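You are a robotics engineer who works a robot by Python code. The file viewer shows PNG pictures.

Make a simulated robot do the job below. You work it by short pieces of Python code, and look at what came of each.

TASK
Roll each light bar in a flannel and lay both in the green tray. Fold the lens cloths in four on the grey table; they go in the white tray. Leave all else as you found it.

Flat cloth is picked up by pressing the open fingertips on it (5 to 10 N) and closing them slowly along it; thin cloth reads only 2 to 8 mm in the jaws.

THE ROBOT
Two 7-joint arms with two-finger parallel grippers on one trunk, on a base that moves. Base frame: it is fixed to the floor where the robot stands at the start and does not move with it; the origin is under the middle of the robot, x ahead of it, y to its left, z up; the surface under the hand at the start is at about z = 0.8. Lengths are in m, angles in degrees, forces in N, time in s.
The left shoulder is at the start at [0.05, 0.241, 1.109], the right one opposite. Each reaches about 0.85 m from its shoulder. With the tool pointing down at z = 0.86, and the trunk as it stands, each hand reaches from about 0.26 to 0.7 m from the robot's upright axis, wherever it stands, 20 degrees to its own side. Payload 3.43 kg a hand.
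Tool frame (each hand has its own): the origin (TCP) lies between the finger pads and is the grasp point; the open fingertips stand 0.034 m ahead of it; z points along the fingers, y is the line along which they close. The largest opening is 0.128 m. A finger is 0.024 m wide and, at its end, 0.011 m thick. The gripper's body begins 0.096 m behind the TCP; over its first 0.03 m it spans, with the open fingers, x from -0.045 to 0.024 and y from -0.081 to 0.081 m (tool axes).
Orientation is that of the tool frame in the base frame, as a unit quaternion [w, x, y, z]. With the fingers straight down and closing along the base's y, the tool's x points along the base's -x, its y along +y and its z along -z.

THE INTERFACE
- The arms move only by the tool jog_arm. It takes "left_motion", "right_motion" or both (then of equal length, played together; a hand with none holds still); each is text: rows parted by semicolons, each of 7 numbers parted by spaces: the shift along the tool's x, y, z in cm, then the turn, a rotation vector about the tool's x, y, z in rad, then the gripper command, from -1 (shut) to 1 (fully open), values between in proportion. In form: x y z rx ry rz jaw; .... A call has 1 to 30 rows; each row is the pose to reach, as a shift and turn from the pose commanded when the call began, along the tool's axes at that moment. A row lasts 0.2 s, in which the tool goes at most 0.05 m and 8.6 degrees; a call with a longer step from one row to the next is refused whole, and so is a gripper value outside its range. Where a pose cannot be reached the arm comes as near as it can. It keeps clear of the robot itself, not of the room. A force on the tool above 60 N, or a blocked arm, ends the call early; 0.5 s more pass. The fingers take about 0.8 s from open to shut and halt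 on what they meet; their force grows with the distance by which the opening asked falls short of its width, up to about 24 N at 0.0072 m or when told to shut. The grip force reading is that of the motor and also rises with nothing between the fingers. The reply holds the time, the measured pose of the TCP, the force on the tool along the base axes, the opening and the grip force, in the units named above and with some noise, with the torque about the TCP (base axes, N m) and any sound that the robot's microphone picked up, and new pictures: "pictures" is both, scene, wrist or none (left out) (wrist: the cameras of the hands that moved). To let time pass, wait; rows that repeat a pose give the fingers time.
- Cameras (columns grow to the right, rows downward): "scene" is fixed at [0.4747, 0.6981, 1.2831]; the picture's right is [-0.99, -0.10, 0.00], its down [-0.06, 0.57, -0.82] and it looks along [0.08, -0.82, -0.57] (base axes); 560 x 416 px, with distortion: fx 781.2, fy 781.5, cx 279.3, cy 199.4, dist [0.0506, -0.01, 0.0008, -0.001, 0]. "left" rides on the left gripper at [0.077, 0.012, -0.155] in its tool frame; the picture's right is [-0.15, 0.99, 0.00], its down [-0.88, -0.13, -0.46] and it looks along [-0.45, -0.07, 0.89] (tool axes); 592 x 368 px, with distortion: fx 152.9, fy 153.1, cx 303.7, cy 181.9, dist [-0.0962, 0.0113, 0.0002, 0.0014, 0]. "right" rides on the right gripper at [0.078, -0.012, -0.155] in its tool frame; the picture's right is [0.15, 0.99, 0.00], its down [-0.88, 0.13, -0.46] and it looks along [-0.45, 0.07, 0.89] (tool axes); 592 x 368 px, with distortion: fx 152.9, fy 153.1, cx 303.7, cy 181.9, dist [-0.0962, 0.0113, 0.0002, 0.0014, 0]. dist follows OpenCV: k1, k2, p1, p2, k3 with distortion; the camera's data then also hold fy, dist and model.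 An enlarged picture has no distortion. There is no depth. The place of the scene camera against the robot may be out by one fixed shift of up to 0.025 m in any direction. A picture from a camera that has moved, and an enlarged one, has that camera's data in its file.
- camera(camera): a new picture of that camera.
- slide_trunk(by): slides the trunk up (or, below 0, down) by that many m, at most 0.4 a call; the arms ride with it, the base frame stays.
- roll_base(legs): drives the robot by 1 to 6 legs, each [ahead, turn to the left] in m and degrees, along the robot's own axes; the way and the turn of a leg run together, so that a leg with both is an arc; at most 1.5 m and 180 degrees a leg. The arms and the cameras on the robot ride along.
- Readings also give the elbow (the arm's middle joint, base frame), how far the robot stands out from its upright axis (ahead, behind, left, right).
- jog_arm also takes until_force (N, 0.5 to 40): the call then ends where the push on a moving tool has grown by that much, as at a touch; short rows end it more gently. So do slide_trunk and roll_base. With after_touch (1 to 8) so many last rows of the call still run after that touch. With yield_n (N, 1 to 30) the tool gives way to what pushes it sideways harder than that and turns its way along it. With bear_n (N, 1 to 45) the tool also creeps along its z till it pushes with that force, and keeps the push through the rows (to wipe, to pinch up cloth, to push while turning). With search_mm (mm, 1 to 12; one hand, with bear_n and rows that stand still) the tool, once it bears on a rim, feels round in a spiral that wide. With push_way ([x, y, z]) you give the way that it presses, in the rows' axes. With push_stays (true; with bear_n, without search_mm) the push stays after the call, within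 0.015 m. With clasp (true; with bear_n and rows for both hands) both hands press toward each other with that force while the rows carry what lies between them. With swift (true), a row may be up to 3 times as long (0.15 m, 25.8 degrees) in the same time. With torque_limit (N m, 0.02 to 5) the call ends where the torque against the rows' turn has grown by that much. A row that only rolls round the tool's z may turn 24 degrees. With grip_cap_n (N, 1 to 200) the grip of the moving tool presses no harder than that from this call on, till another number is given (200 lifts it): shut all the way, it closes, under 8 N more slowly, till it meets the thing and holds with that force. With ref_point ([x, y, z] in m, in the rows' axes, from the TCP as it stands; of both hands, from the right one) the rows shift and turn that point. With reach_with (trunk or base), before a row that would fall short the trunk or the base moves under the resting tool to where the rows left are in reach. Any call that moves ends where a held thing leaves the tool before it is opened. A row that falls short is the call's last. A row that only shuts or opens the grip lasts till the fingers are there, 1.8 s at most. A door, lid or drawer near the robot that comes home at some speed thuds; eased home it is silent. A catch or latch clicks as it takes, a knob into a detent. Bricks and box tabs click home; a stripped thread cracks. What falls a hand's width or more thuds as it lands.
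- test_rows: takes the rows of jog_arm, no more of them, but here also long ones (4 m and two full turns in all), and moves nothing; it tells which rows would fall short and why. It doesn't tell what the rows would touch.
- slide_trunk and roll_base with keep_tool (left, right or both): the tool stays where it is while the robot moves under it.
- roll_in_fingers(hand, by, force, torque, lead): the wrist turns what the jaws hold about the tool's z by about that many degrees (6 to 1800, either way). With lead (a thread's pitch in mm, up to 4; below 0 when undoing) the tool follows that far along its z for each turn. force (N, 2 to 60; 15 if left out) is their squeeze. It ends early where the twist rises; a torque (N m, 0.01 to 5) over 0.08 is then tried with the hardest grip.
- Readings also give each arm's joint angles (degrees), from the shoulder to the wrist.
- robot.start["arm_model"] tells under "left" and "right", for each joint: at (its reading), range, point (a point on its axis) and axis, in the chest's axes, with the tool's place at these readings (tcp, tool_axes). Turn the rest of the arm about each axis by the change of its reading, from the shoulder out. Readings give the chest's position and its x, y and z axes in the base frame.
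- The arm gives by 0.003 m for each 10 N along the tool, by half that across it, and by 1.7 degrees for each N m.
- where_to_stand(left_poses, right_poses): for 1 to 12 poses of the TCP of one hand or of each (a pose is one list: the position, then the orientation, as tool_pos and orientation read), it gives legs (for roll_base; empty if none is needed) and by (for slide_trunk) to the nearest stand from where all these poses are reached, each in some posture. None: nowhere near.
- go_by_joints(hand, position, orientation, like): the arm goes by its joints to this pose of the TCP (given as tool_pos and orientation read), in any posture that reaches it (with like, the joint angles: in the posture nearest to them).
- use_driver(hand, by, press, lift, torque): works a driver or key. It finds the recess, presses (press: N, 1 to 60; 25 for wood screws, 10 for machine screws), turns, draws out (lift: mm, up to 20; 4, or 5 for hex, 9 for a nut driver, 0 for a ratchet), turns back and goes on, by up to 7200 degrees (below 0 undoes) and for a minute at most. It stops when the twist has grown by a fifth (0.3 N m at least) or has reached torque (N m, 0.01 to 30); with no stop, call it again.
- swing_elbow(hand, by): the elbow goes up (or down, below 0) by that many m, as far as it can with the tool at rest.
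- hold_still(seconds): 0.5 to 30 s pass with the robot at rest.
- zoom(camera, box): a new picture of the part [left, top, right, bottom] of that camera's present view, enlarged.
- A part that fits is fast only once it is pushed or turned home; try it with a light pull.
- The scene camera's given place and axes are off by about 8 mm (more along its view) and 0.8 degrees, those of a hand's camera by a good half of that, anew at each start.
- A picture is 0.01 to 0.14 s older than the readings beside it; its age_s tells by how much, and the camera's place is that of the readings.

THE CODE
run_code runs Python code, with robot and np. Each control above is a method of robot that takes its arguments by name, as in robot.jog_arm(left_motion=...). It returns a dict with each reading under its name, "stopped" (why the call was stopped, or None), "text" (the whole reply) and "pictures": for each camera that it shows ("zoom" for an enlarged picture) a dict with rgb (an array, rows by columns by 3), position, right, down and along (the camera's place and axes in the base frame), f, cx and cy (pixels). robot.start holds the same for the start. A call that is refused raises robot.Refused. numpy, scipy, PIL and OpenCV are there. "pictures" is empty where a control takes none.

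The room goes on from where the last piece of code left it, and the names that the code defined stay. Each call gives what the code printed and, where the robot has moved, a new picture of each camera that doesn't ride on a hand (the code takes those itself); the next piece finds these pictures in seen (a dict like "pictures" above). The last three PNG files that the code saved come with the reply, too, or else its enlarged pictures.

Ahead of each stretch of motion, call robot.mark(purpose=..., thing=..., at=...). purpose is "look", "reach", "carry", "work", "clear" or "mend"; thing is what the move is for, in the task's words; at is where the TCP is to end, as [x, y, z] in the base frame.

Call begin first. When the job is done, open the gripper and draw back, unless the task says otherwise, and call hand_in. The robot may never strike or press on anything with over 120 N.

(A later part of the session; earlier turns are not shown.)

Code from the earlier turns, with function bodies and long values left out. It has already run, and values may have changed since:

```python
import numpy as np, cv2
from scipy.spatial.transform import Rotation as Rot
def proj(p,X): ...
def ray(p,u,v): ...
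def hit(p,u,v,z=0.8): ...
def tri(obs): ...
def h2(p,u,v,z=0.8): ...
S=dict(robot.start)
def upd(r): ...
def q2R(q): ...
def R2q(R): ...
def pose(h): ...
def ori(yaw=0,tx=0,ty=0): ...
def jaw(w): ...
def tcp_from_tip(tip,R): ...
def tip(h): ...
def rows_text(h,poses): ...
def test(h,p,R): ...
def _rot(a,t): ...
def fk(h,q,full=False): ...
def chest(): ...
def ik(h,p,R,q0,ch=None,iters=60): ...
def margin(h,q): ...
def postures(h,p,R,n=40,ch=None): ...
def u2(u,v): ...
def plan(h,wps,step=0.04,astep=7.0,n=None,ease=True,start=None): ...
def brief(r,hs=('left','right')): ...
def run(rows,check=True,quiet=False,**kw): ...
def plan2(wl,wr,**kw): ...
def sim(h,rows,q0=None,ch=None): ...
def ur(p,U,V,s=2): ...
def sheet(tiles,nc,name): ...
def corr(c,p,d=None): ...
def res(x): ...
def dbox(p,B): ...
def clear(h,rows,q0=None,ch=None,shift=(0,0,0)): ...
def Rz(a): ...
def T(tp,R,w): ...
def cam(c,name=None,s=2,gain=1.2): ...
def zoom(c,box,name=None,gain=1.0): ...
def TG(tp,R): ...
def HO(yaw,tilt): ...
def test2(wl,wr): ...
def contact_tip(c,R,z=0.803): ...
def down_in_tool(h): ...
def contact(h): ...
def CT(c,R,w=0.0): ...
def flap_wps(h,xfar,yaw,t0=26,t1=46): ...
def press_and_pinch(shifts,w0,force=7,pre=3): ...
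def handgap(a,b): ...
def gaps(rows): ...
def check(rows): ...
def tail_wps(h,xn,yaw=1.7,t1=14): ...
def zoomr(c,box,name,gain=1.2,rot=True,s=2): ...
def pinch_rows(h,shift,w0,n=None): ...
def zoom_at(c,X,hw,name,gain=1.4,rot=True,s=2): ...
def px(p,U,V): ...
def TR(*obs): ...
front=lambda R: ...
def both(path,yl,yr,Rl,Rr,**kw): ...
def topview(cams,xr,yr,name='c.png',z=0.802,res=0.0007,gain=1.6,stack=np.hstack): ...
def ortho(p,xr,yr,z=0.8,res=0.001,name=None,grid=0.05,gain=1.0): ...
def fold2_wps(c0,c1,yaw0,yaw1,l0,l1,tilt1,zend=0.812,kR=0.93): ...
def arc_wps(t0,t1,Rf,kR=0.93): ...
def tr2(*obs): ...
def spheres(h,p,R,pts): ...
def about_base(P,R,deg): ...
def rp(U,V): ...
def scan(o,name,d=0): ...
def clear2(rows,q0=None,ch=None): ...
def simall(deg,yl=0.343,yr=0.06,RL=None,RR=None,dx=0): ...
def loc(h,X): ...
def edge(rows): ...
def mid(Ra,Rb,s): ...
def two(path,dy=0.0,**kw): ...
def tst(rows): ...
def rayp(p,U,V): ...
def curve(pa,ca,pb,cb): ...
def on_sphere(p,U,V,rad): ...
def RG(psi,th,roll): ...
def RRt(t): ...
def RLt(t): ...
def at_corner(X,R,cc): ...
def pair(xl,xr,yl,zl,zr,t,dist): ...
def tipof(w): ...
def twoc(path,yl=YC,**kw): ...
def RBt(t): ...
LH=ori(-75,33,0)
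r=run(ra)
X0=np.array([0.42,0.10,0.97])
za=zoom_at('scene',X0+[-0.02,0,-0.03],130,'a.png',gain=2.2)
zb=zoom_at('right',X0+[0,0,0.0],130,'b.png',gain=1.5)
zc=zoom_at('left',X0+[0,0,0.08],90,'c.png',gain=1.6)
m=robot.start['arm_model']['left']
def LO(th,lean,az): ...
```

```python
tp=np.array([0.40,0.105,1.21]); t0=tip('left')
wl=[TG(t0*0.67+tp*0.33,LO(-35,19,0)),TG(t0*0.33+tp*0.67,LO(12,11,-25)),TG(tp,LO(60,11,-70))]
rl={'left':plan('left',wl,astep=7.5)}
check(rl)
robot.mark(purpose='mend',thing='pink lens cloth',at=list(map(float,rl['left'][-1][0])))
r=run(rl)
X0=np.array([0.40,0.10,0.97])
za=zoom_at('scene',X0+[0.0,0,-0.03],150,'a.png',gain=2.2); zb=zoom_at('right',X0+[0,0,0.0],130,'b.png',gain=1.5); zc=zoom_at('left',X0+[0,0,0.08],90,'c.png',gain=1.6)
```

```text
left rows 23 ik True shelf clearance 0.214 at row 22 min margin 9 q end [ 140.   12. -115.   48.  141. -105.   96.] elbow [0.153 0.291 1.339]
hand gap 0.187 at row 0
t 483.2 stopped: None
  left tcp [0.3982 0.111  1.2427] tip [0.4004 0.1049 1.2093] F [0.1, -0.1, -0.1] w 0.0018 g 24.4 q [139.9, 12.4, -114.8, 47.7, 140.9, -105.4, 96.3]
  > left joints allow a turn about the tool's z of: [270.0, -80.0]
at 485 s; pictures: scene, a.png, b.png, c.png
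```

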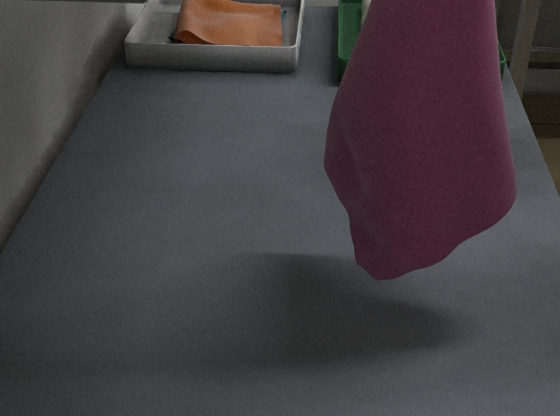

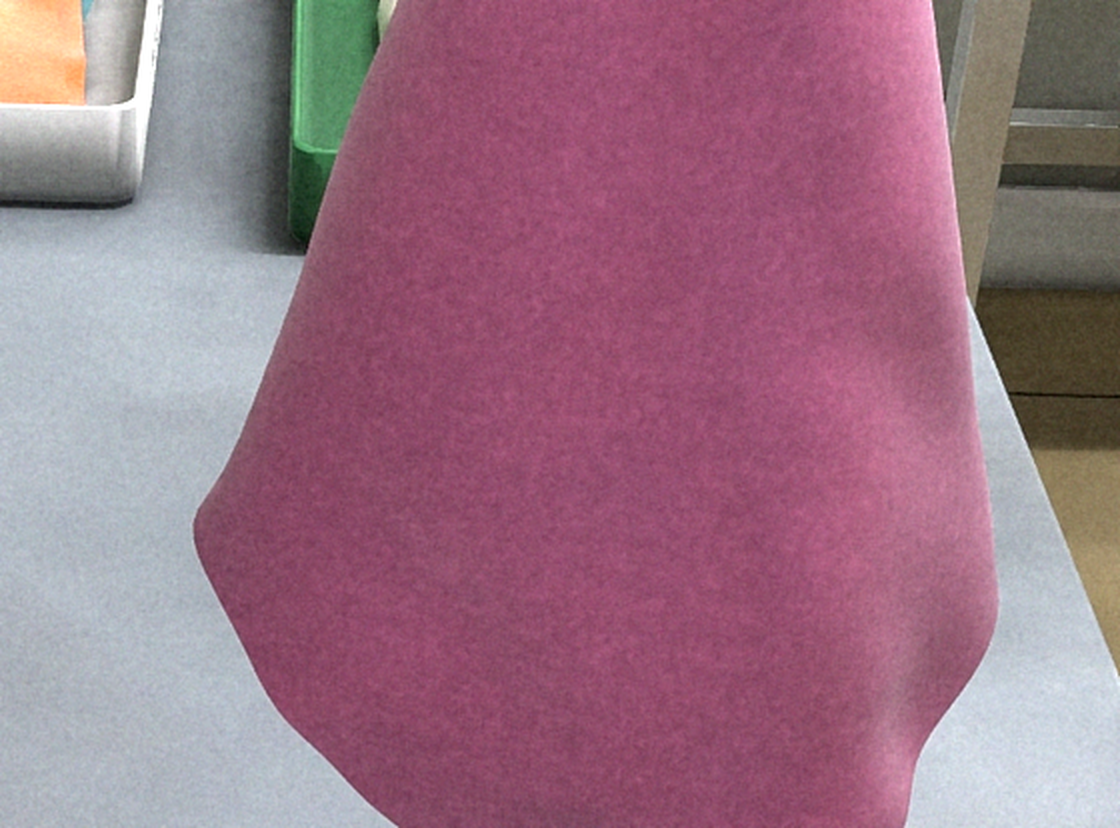

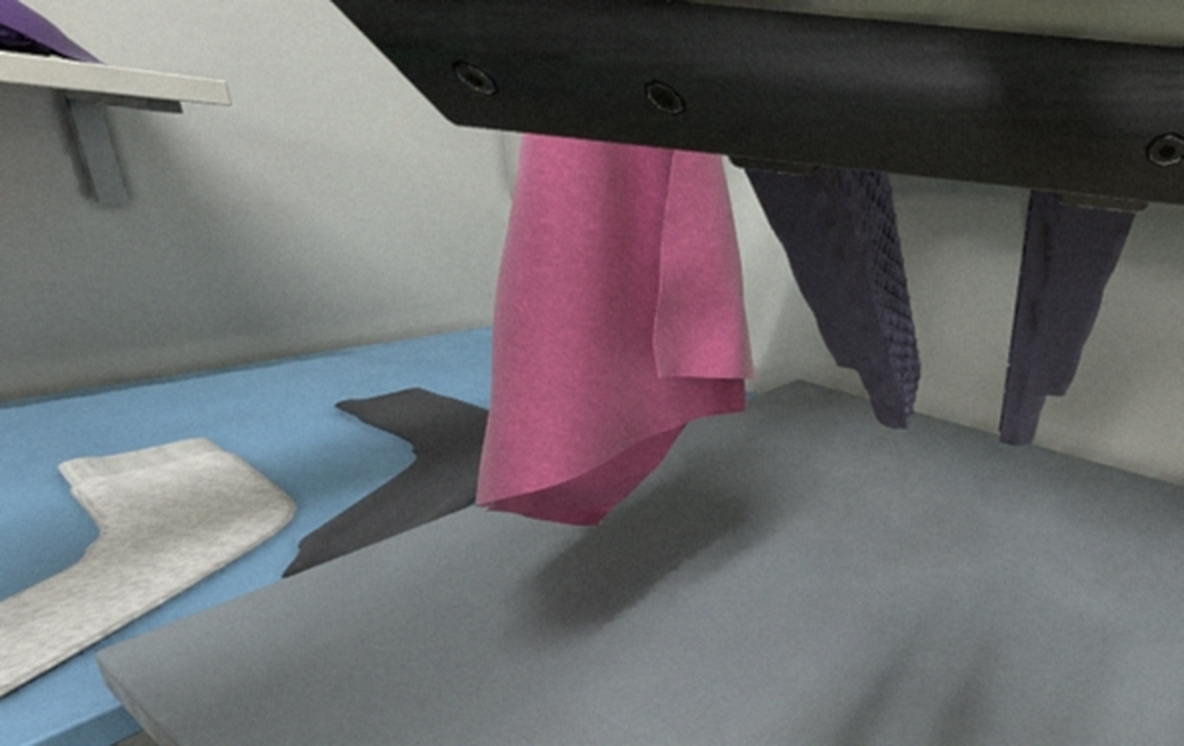

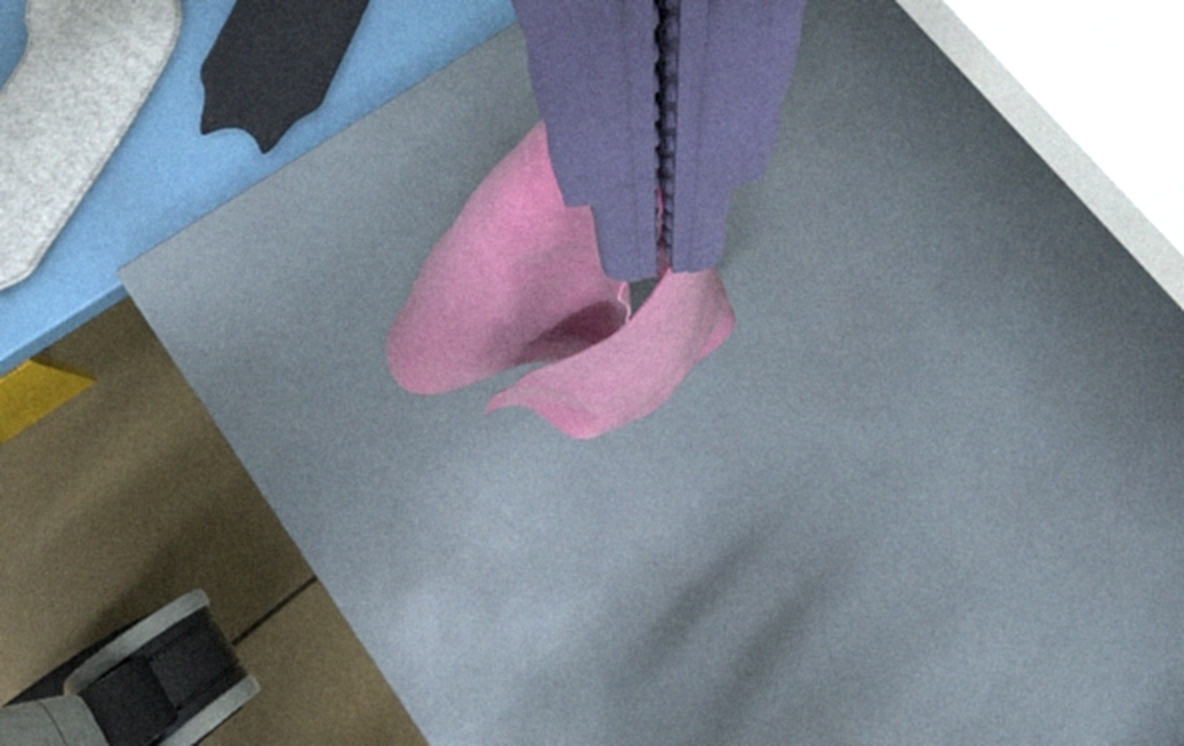

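```python
print('B',TR((zb,660,377),(zc,485,413)))
print('hem');curve(zb,[(653,330),(658,270),(665,200),(672,155)],zc,[(485,413),(492,398),(525,373),(580,352),(625,325),(650,300),(668,270)])
print('B-C edge');curve(zb,[(680,376),(700,377),(720,377),(740,378),(752,378)],zc,[(485,413),(500,406),(522,405),(545,422),(575,437),(600,433),(655,410),(700,360)])
print('flute');curve(zb,[(478,505),(540,490),(600,463),(660,430),(700,415),(744,410)],zc,[(388,345),(392,375),(412,393),(450,388),(520,363),(580,350),(625,325)])
```

```text
B (array([0.3717, 0.0996, 0.9703]), np.float64(21.8))
hem
   [0.3988 0.1076 0.9888] 0.2
   [0.4004 0.1041 1.0214] 0.1
   [0.4037 0.101  1.0571] 0.2
   [0.4073 0.099  1.0791] 0.1
B-C edge
   [0.3885 0.0753 0.9734] 0.0
   [0.3973 0.072  0.9713] 0.2
   [0.4076 0.0692 0.9693] 0.2
   [0.419  0.0664 0.9664] 0.1
   [0.4292 0.0679 0.9633] 0.1
flute
   [0.3326 0.1578 0.8972] 0.1
   [0.351  0.1368 0.9045] 0.1
   [0.3772 0.1277 0.9121] 0.2
   [0.4052 0.1146 0.9259] 0.2
   [0.4279 0.1088 0.9294] 0.0
   [0.4449 0.1022 0.9276] 8.0
at 485 s; pictures: none, as the robot has not moved
```

```python
X0=np.array([0.40,0.09,0.97])
zb=zoom_at('right',X0+[0,0,0.0],70,'b.png',gain=1.5); zc=zoom_at('left',X0+[0,0,0.0],50,'c.png',gain=1.4)
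```

```text
at 487 s; pictures: b.png, c.png
```

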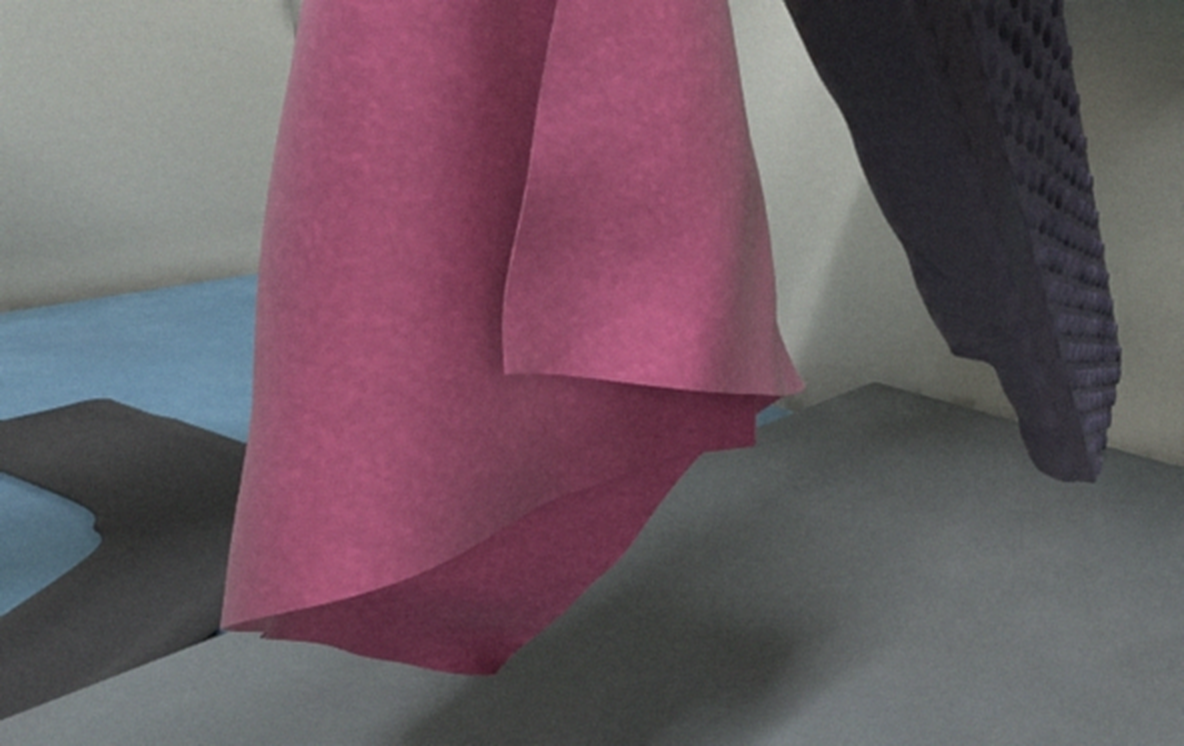

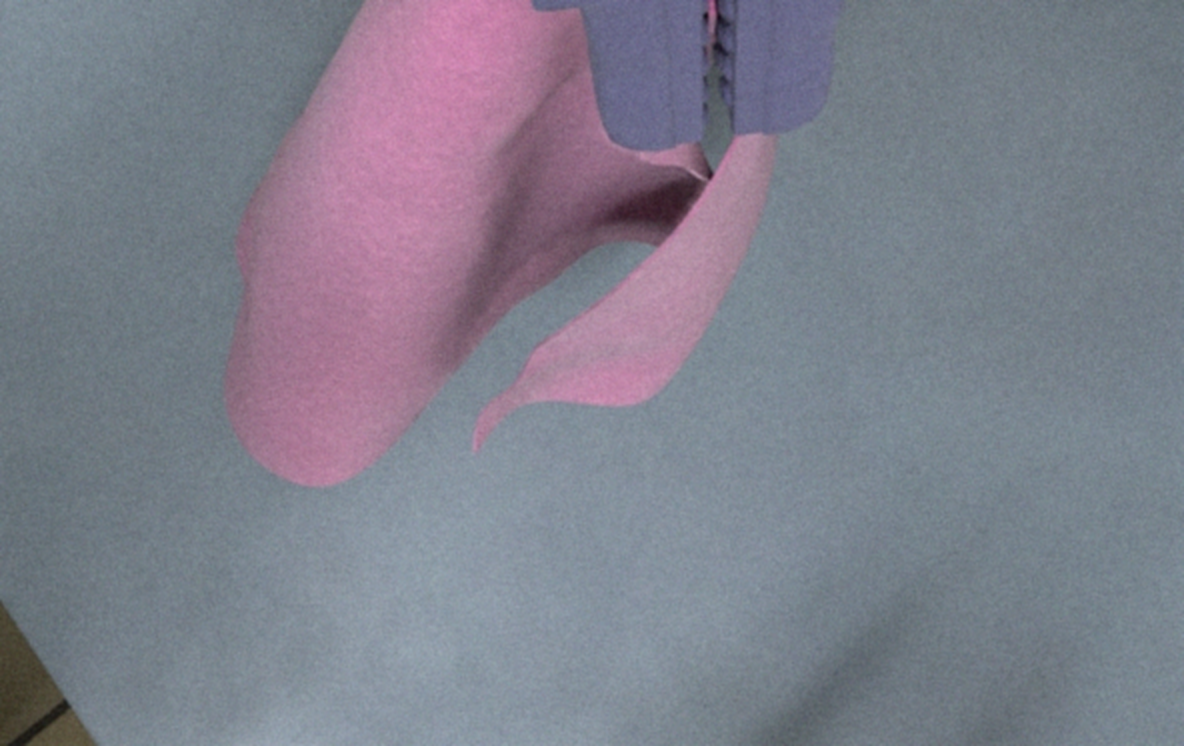

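```python
r=upd(robot.hold_still(seconds=2.0))
zb=zoom_at('right',X0+[0,0,0.0],70,'b.png',gain=1.5); zc=zoom_at('left',X0+[0,0,0.0],50,'c.png',gain=1.4)
```

```text
at 490 s; pictures: scene, b.png, c.png
```

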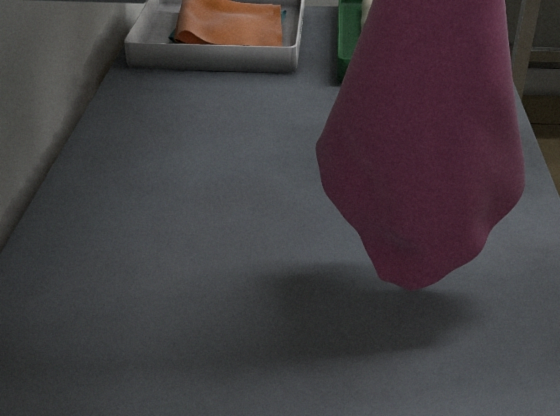

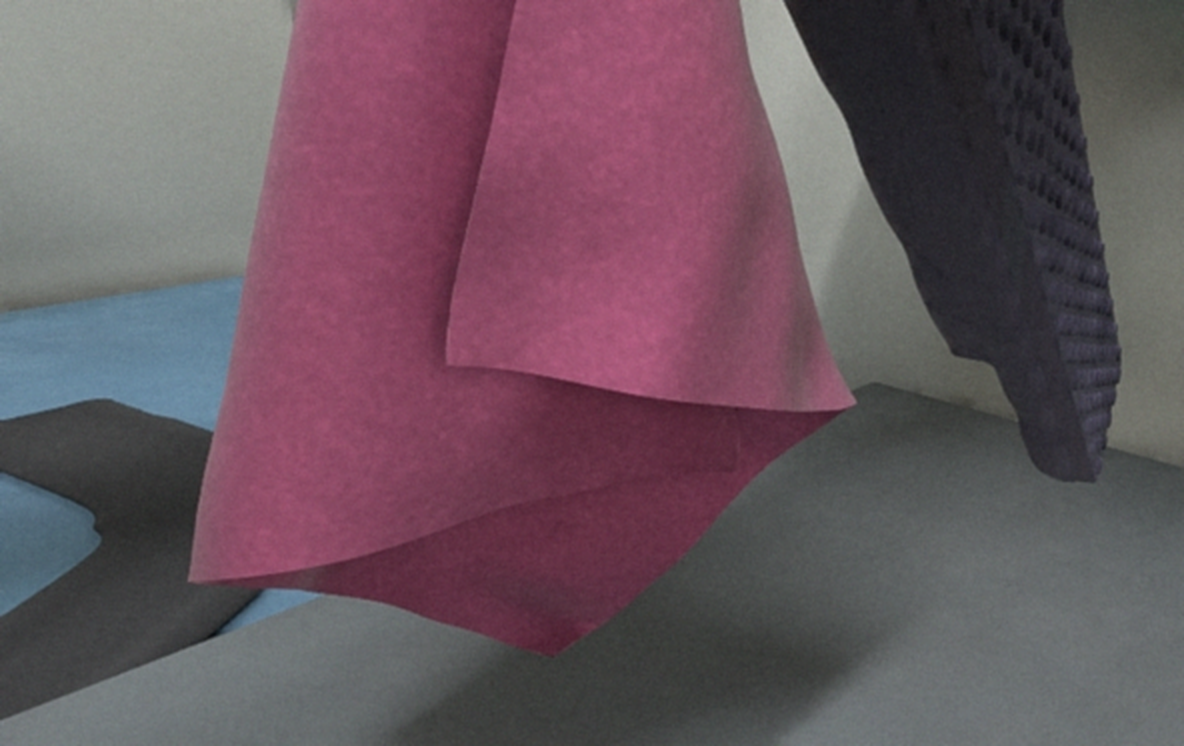

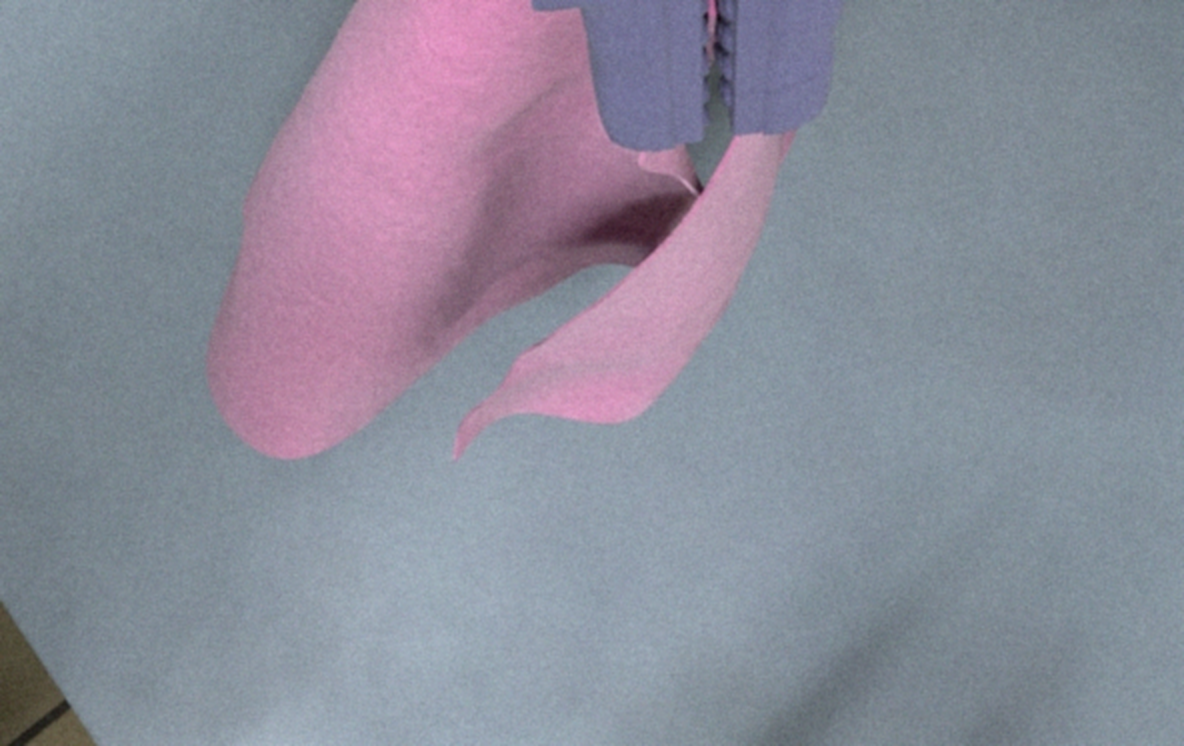

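```python
def pinkmask(rgb):
    a=rgb.astype(float); return (a[...,0]>1.35*a[...,1])&(a[...,2]>1.05*a[...,1])&(a[...,0]>1.1*a[...,2])&(a[...,0]>35)
import time
for i in range(14):
    r=robot.camera(camera='scene'); m=pinkmask(r['pictures']['scene']['rgb']); m[:60]=False
    m=cv2.morphologyEx(m.astype(np.uint8),cv2.MORPH_OPEN,np.ones((3,3),np.uint8))>0
    v,u=np.nonzero(m); print(r.get('clock'),u.min(),u.max(),v.max(),round(u.mean(),1))
    time.sleep(0.15)
```

```text
None 317 522 289 422.6
None 317 522 289 422.6
None 317 522 289 422.6
None 317 522 289 422.6
None 317 523 289 422.6
None 317 522 289 422.6
None 317 522 289 422.6
None 317 523 289 422.6
None 317 522 289 422.6
None 317 523 289 422.6
None 317 523 289 422.6
None 317 522 289 422.6
None 317 522 289 422.6
None 317 523 289 422.6
at 490 s; pictures: none, as the robot has not moved
```

```python
zb=zoom_at('right',X0+[0,0,0.0],70,'b.png',gain=1.5); zc=zoom_at('left',X0+[0,0,0.0],50,'c.png',gain=1.4)
```

```text
at 490 s; pictures: b.png, c.png
```

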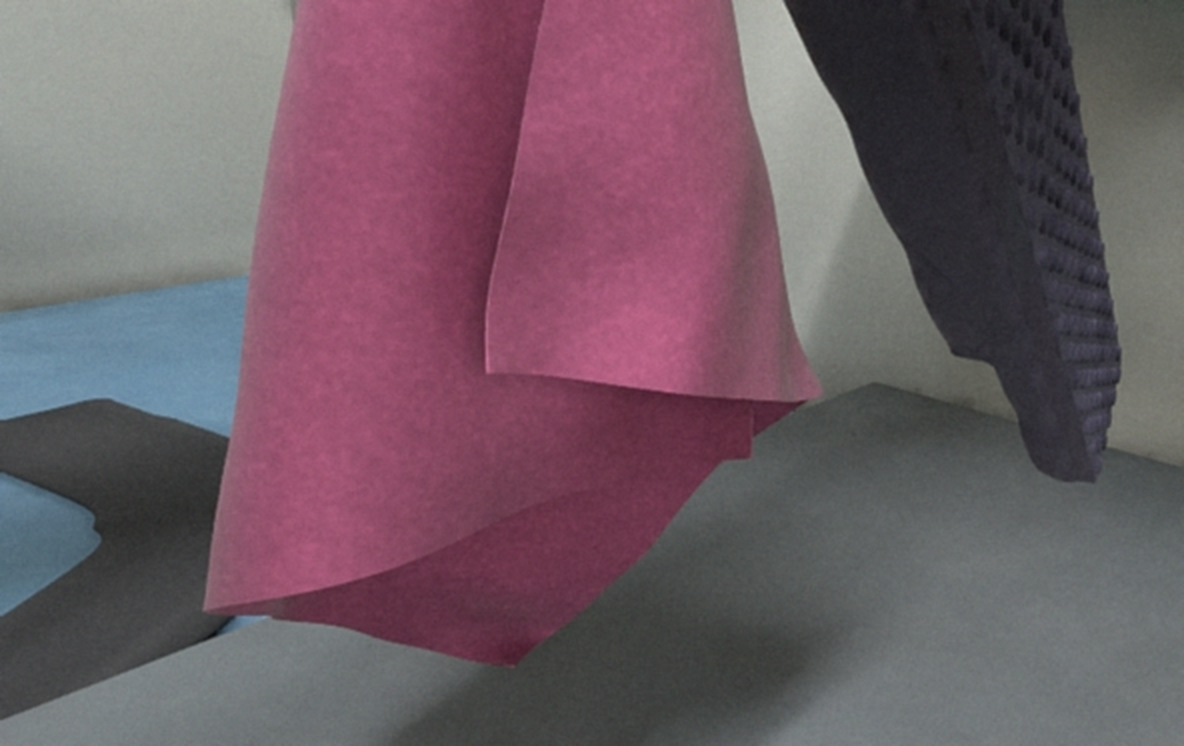

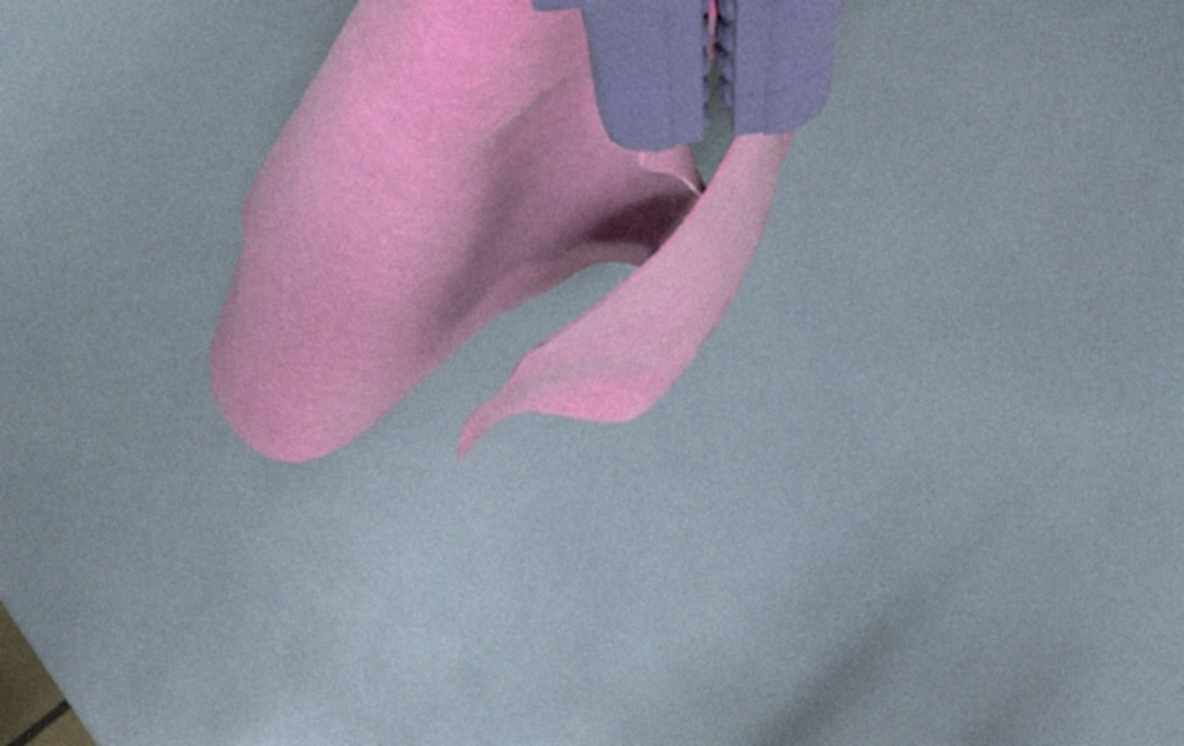

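```python
def sway(n=6):
    for i in range(n):
        r=upd(robot.hold_still(seconds=0.5))
        m=pinkmask(robot.camera(camera='scene')['pictures']['scene']['rgb']); m[:60]=False
        m=cv2.morphologyEx(m.astype(np.uint8),cv2.MORPH_OPEN,np.ones((3,3),np.uint8))>0
        v,u=np.nonzero(m); print(r.get('clock'),u.min(),u.max(),v.max(),round(u.mean(),1))
sway(7)
```

```text
490.5 316 522 288 421.1
491.1 316 523 287 420.4
491.8 318 522 285 419.9
492.4 319 520 285 419.8
492.9 318 522 286 420.4
493.4 318 523 287 421.4
493.9 318 523 288 422.1
at 494 s; pictures: scene
```

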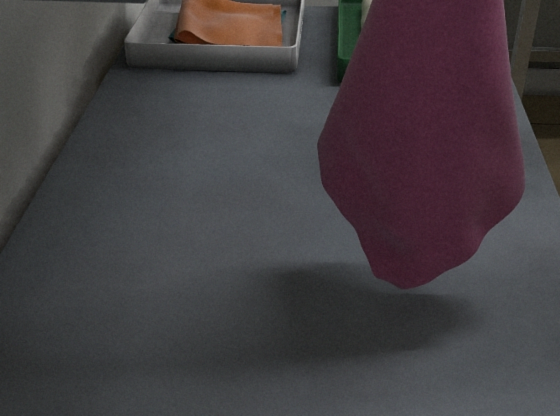

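```python
zb=zoom_at('right',X0+[0,0,0.0],70,'b.png',gain=1.5); zc=zoom_at('left',X0+[0,0,0.0],50,'c.png',gain=1.4)
```

```text
at 494 s; pictures: b.png, c.png
```

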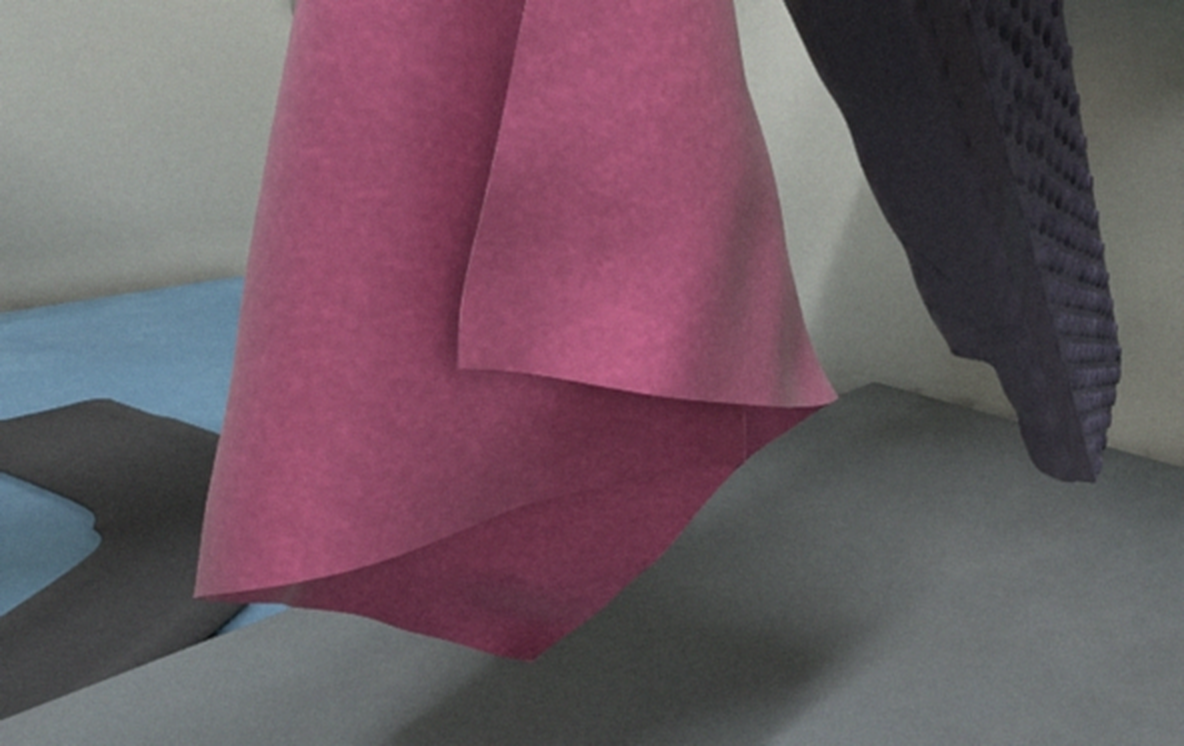

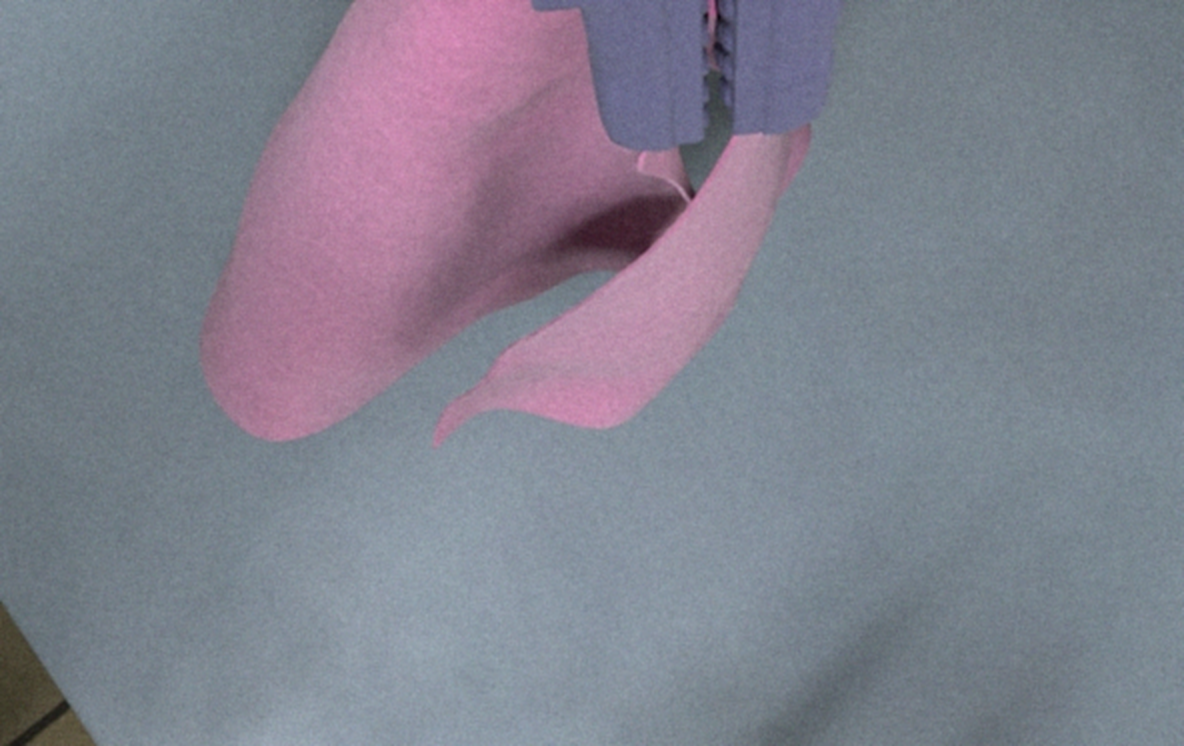

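```python
print('B',TR((zb,459,367),(zc,437,449)))
print('hem');curve(zb,[(459,330),(468,270),(485,190),(505,100),(525,5)],zc,[(437,449),(435,432),(447,405),(485,378),(505,350),(570,310),(640,255),(700,190),(733,135)])
print('B-C edge');curve(zb,[(490,368),(530,373),(580,385),(630,396),(700,402),(770,407)],zc,[(437,449),(455,428),(480,412),(510,410),(560,423),(600,429),(630,420),(680,370),(735,300),(780,200),(810,135)])
print('flute');curve(zb,[(197,597),(300,582),(400,556),(500,517),(580,493),(680,470),(744,460)],zc,[(202,350),(215,400),(245,432),(280,441),(330,428),(400,375),(480,315),(590,272),(620,270),(690,200)])
```

```text
B (array([0.3585, 0.0945, 0.9791]), np.float64(2.9))
hem
   [0.36   0.0968 0.9871] 1.6
   [0.3632 0.0981 1.0006] 0.1
   [0.3687 0.0985 1.0187] 0.2
   [0.3748 0.0982 1.0392] 0.1
   [0.3807 0.0979 1.0606] 0.3
B-C edge
   [0.3648 0.0952 0.9769] 0.1
   [0.3736 0.094  0.9736] 0.2
   [0.3817 0.087  0.9701] 0.1
   [0.3893 0.0786 0.9672] 0.2
   [0.4049 0.0721 0.9628] 0.2
   [0.4338 0.0769 0.9518] 0.1
flute
   [0.327  0.154  0.9129] 1.5
   [0.3326 0.1206 0.9257] 0.2
   [0.3523 0.1164 0.9255] 0.2
   [0.3785 0.1167 0.9259] 0.5
   [0.3998 0.1139 0.9259] 0.1
   [0.4257 0.1046 0.9267] 0.1
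   [0.4529 0.1077 0.9199] 0.3
at 494 s; pictures: none, as the robot has not moved
```

```python
B=np.array([0.3585,0.0945,0.979])
for yaw,tl in ((15,45),(22,50),(25,55),(30,55),(30,62)):
    R=HO(yaw,tl); g=B+R.apply([-0.006,-0.004,0.02]); z=R.apply([0,0,1])
    pre=g-0.045*z
    wr=[T((0.345,-0.01,1.015),mid(pose('right')[1],R,0.5),0.028),T(pre+[0,-0.012,0.004],R,0.026),T(pre,R,0.026),T(g,R,0.026)]
    rows={'right':plan('right',wr)}
    print(yaw,tl,g.round(3),pre.round(3)); check(rows); tst(rows)
```

```text
15 45 [0.377 0.095 0.969] [0.347 0.087 1.001]
right rows 8 ik True shelf clearance 0.212 at row 7 min margin 8 q end [ 117.    4. -102.  111. -114.   75.  -80.] elbow [ 0.23  -0.24   1.246]
hand gap 0.129 at row 5
every row is in reach
22 50 [0.378 0.098 0.971] [0.346 0.085 1.   ]
right rows 8 ik True shelf clearance 0.212 at row 7 min margin 8 q end [ 115.    8. -103.  117. -124.   71.  -80.] elbow [ 0.234 -0.262  1.236]
hand gap 0.141 at row 7
every row is in reach
25 55 [0.378 0.099 0.972] [0.345 0.084 0.998]
right rows 8 ik True shelf clearance 0.216 at row 7 min margin 6 q end [ 113.    9. -105.  121. -133.   71.  -78.] elbow [ 0.237 -0.272  1.226]
hand gap 0.151 at row 7
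every row is in reach
30 55 [0.378 0.101 0.972] [0.346 0.083 0.998]
right rows 8 ik True shelf clearance 0.209 at row 7 min margin 6 q end [ 112.   13. -104.  122. -135.   67.  -83.] elbow [ 0.238 -0.292  1.217]
hand gap 0.151 at row 7
every row is in reach
30 62 [0.378 0.101 0.975] [0.344 0.081 0.996]
right rows 8 ik True shelf clearance 0.220 at row 7 min margin 4 q end [ 109.   13. -107.  126. -148.   71.  -77.] elbow [ 0.243 -0.292  1.203]
hand gap 0.165 at row 7
every row is in reach
at 494 s; pictures: scene
```

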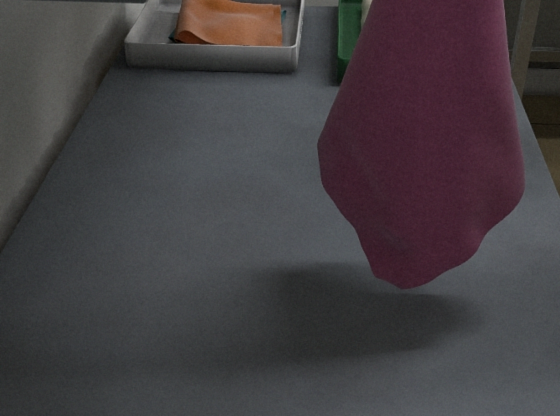

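```python
R=HO(18,50); g=B+R.apply([-0.006,-0.003,0.02]); z=R.apply([0,0,1]); pre=g-0.042*z
wr=[T((0.347,-0.01,1.012),mid(pose('right')[1],R,0.5),0.028),T(pre+[-0.004,-0.022,0.005],R,0.026),T(pre,R,0.026)]
rows={'right':plan('right',wr,step=0.03)}
robot.mark(purpose='mend',thing='pink lens cloth',at=list(map(float,tcp_from_tip(g,R))))
r=run(rows)
zb=zoom_at('right',B+[0.01,0,0.0],60,'b.png',gain=1.5); zc=zoom_at('left',B,40,'c.png',gain=1.4); za=zoom_at('scene',B,70,'a.png',gain=2.2)
```

```text
t 496.2 stopped: None
  right tcp [0.3212 0.0796 1.0207] tip [0.3458 0.0877 0.9987] F [-0.5, -1.4, -0.4] w 0.0265 g 0.0 q [119.3, 6.6, -98.3, 120.6, -117.4, 78.5, -76.1]
  > right joints allow a turn about the tool's z of: [280.0, -110.0]
at 496 s; pictures: scene, b.png, c.png, a.png
```

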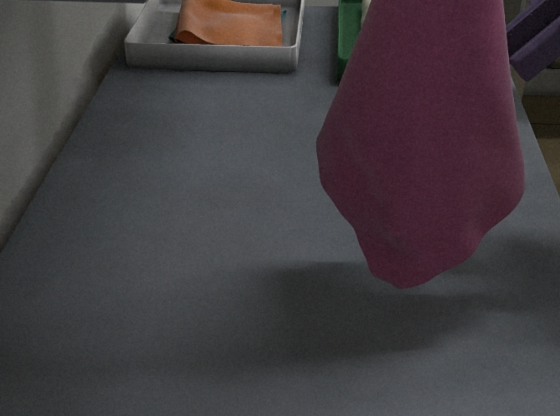

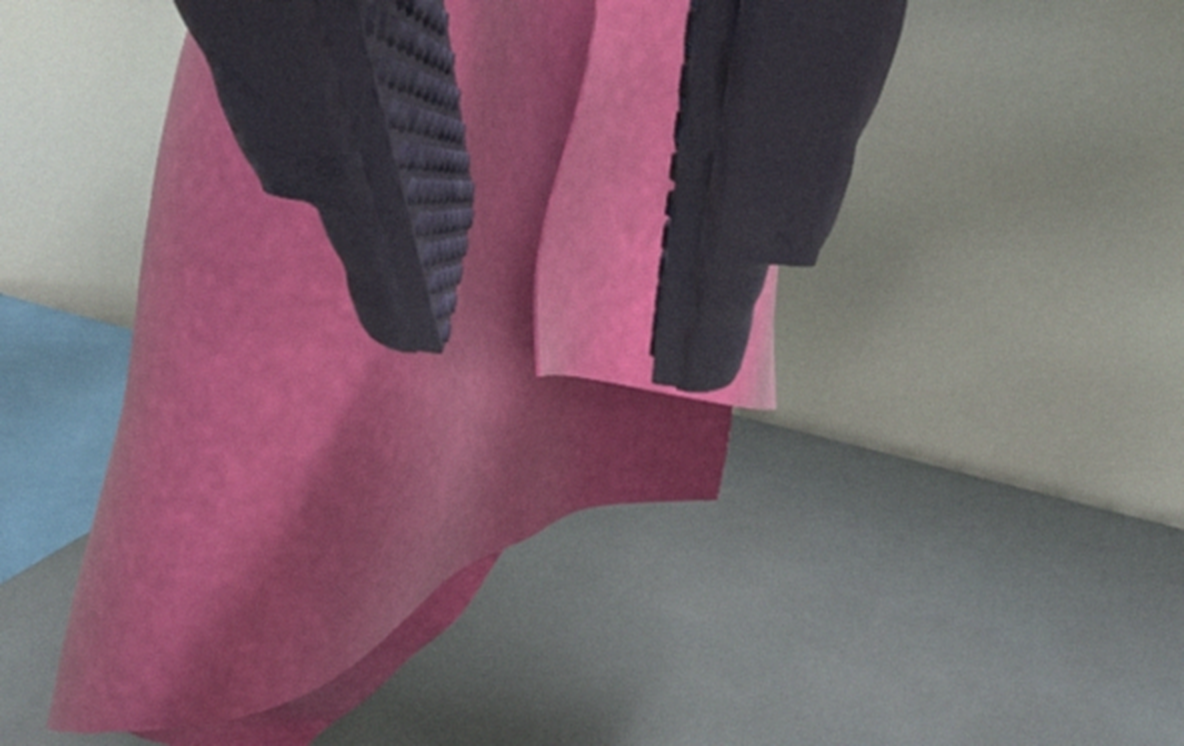

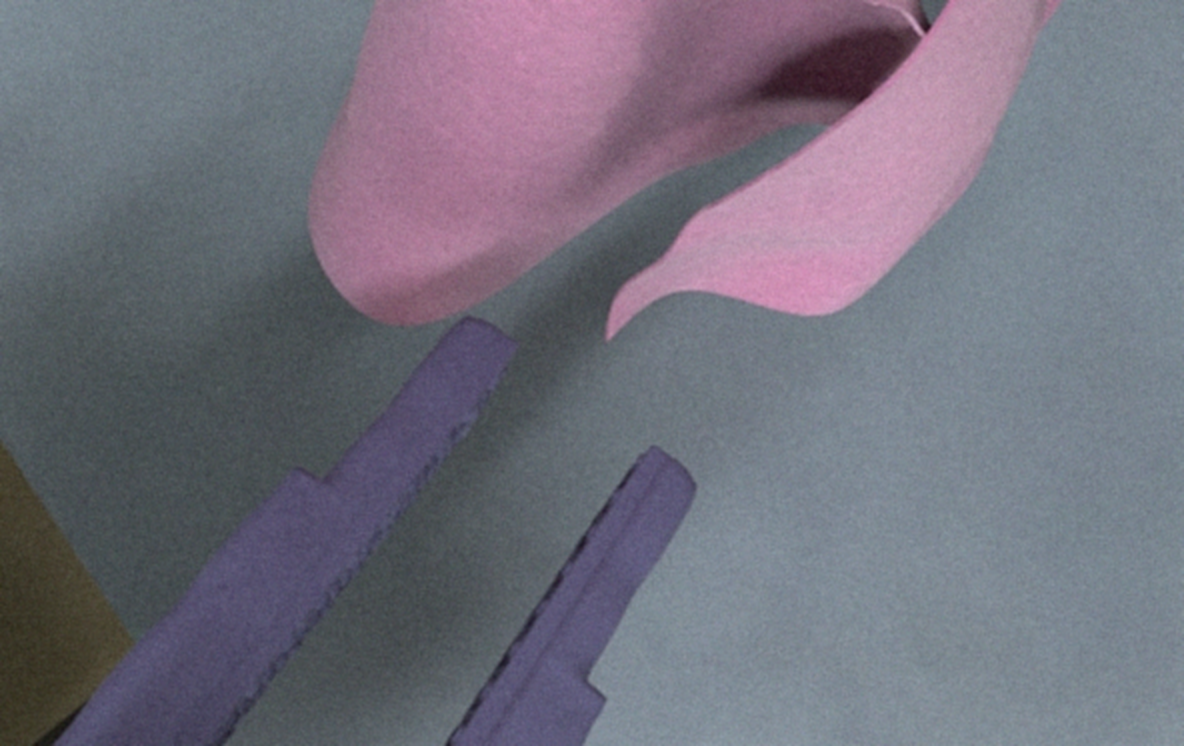

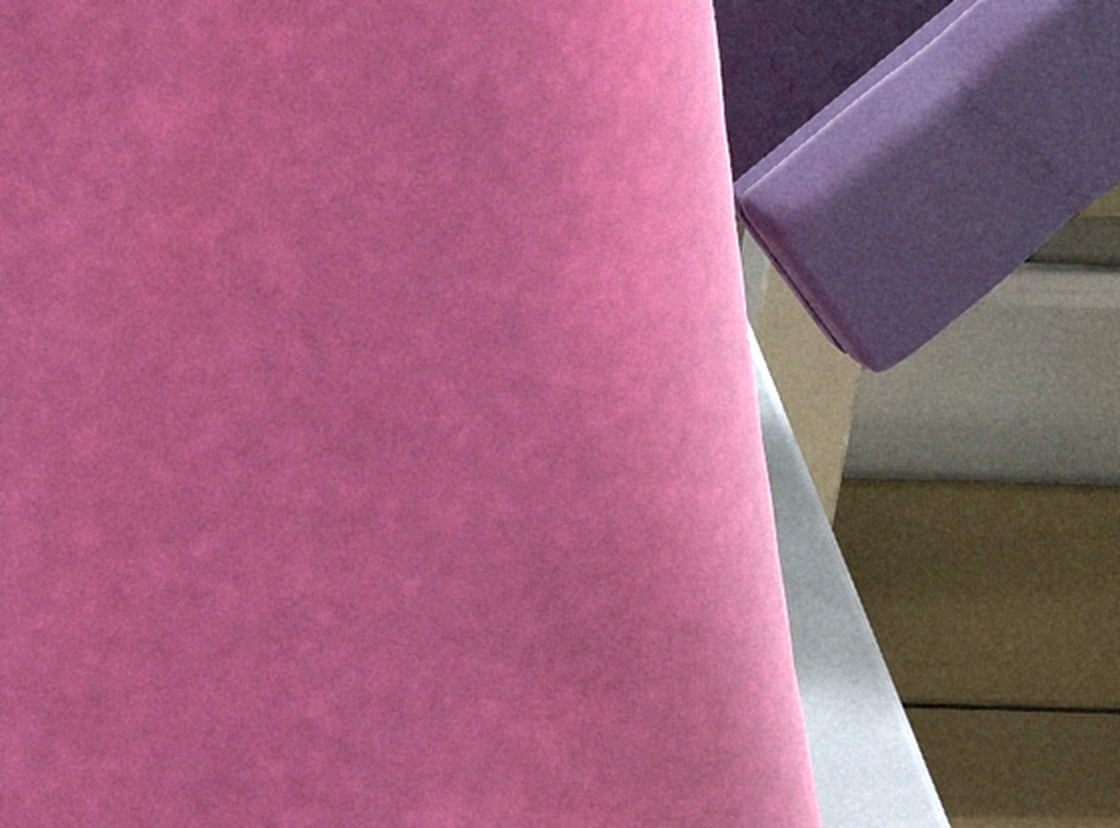

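```python
B,e=TR((zb,537,376),(zc,607,341)); lb=loc('right',B); print(B,e,lb)
assert e<6 and abs(lb[1])<0.007 and abs(lb[0]-0.006)<0.008 and 0.045<lb[2]<0.068
p,R=pose('right'); cR=np.array([0.005,0.001,0.014])
sh=lb-cR
rows=[(p+R.apply(sh*s),R,jaw(w)) for s,w in ((0.15,0.026),(0.42,0.026),(0.7,0.026),(0.9,0.024),(1.0,0.02))]+[(p+R.apply(sh),R,-1.0)]
r=run({'right':rows})
zb=zoom_at('right',B+[0.01,0,0.0],60,'b.png',gain=1.5); zc=zoom_at('left',B,40,'c.png',gain=1.4)
```

```text
[0.3591 0.0959 0.9787] 5.2 [0.0054 0.0036 0.0585]
t 502.6 stopped: None
  right tcp [0.3528 0.0925 0.9917] tip [0.3774 0.1007 0.9697] F [-1.4, -1.1, 0.3] w 0.0018 g 8.7 q [115.1, 4.7, -102.7, 114.9, -122.6, 74.6, -77.4]
  > right joints allow a turn about the tool's z of: [290.0, -120.0]
at 503 s; pictures: scene, b.png, c.png
```

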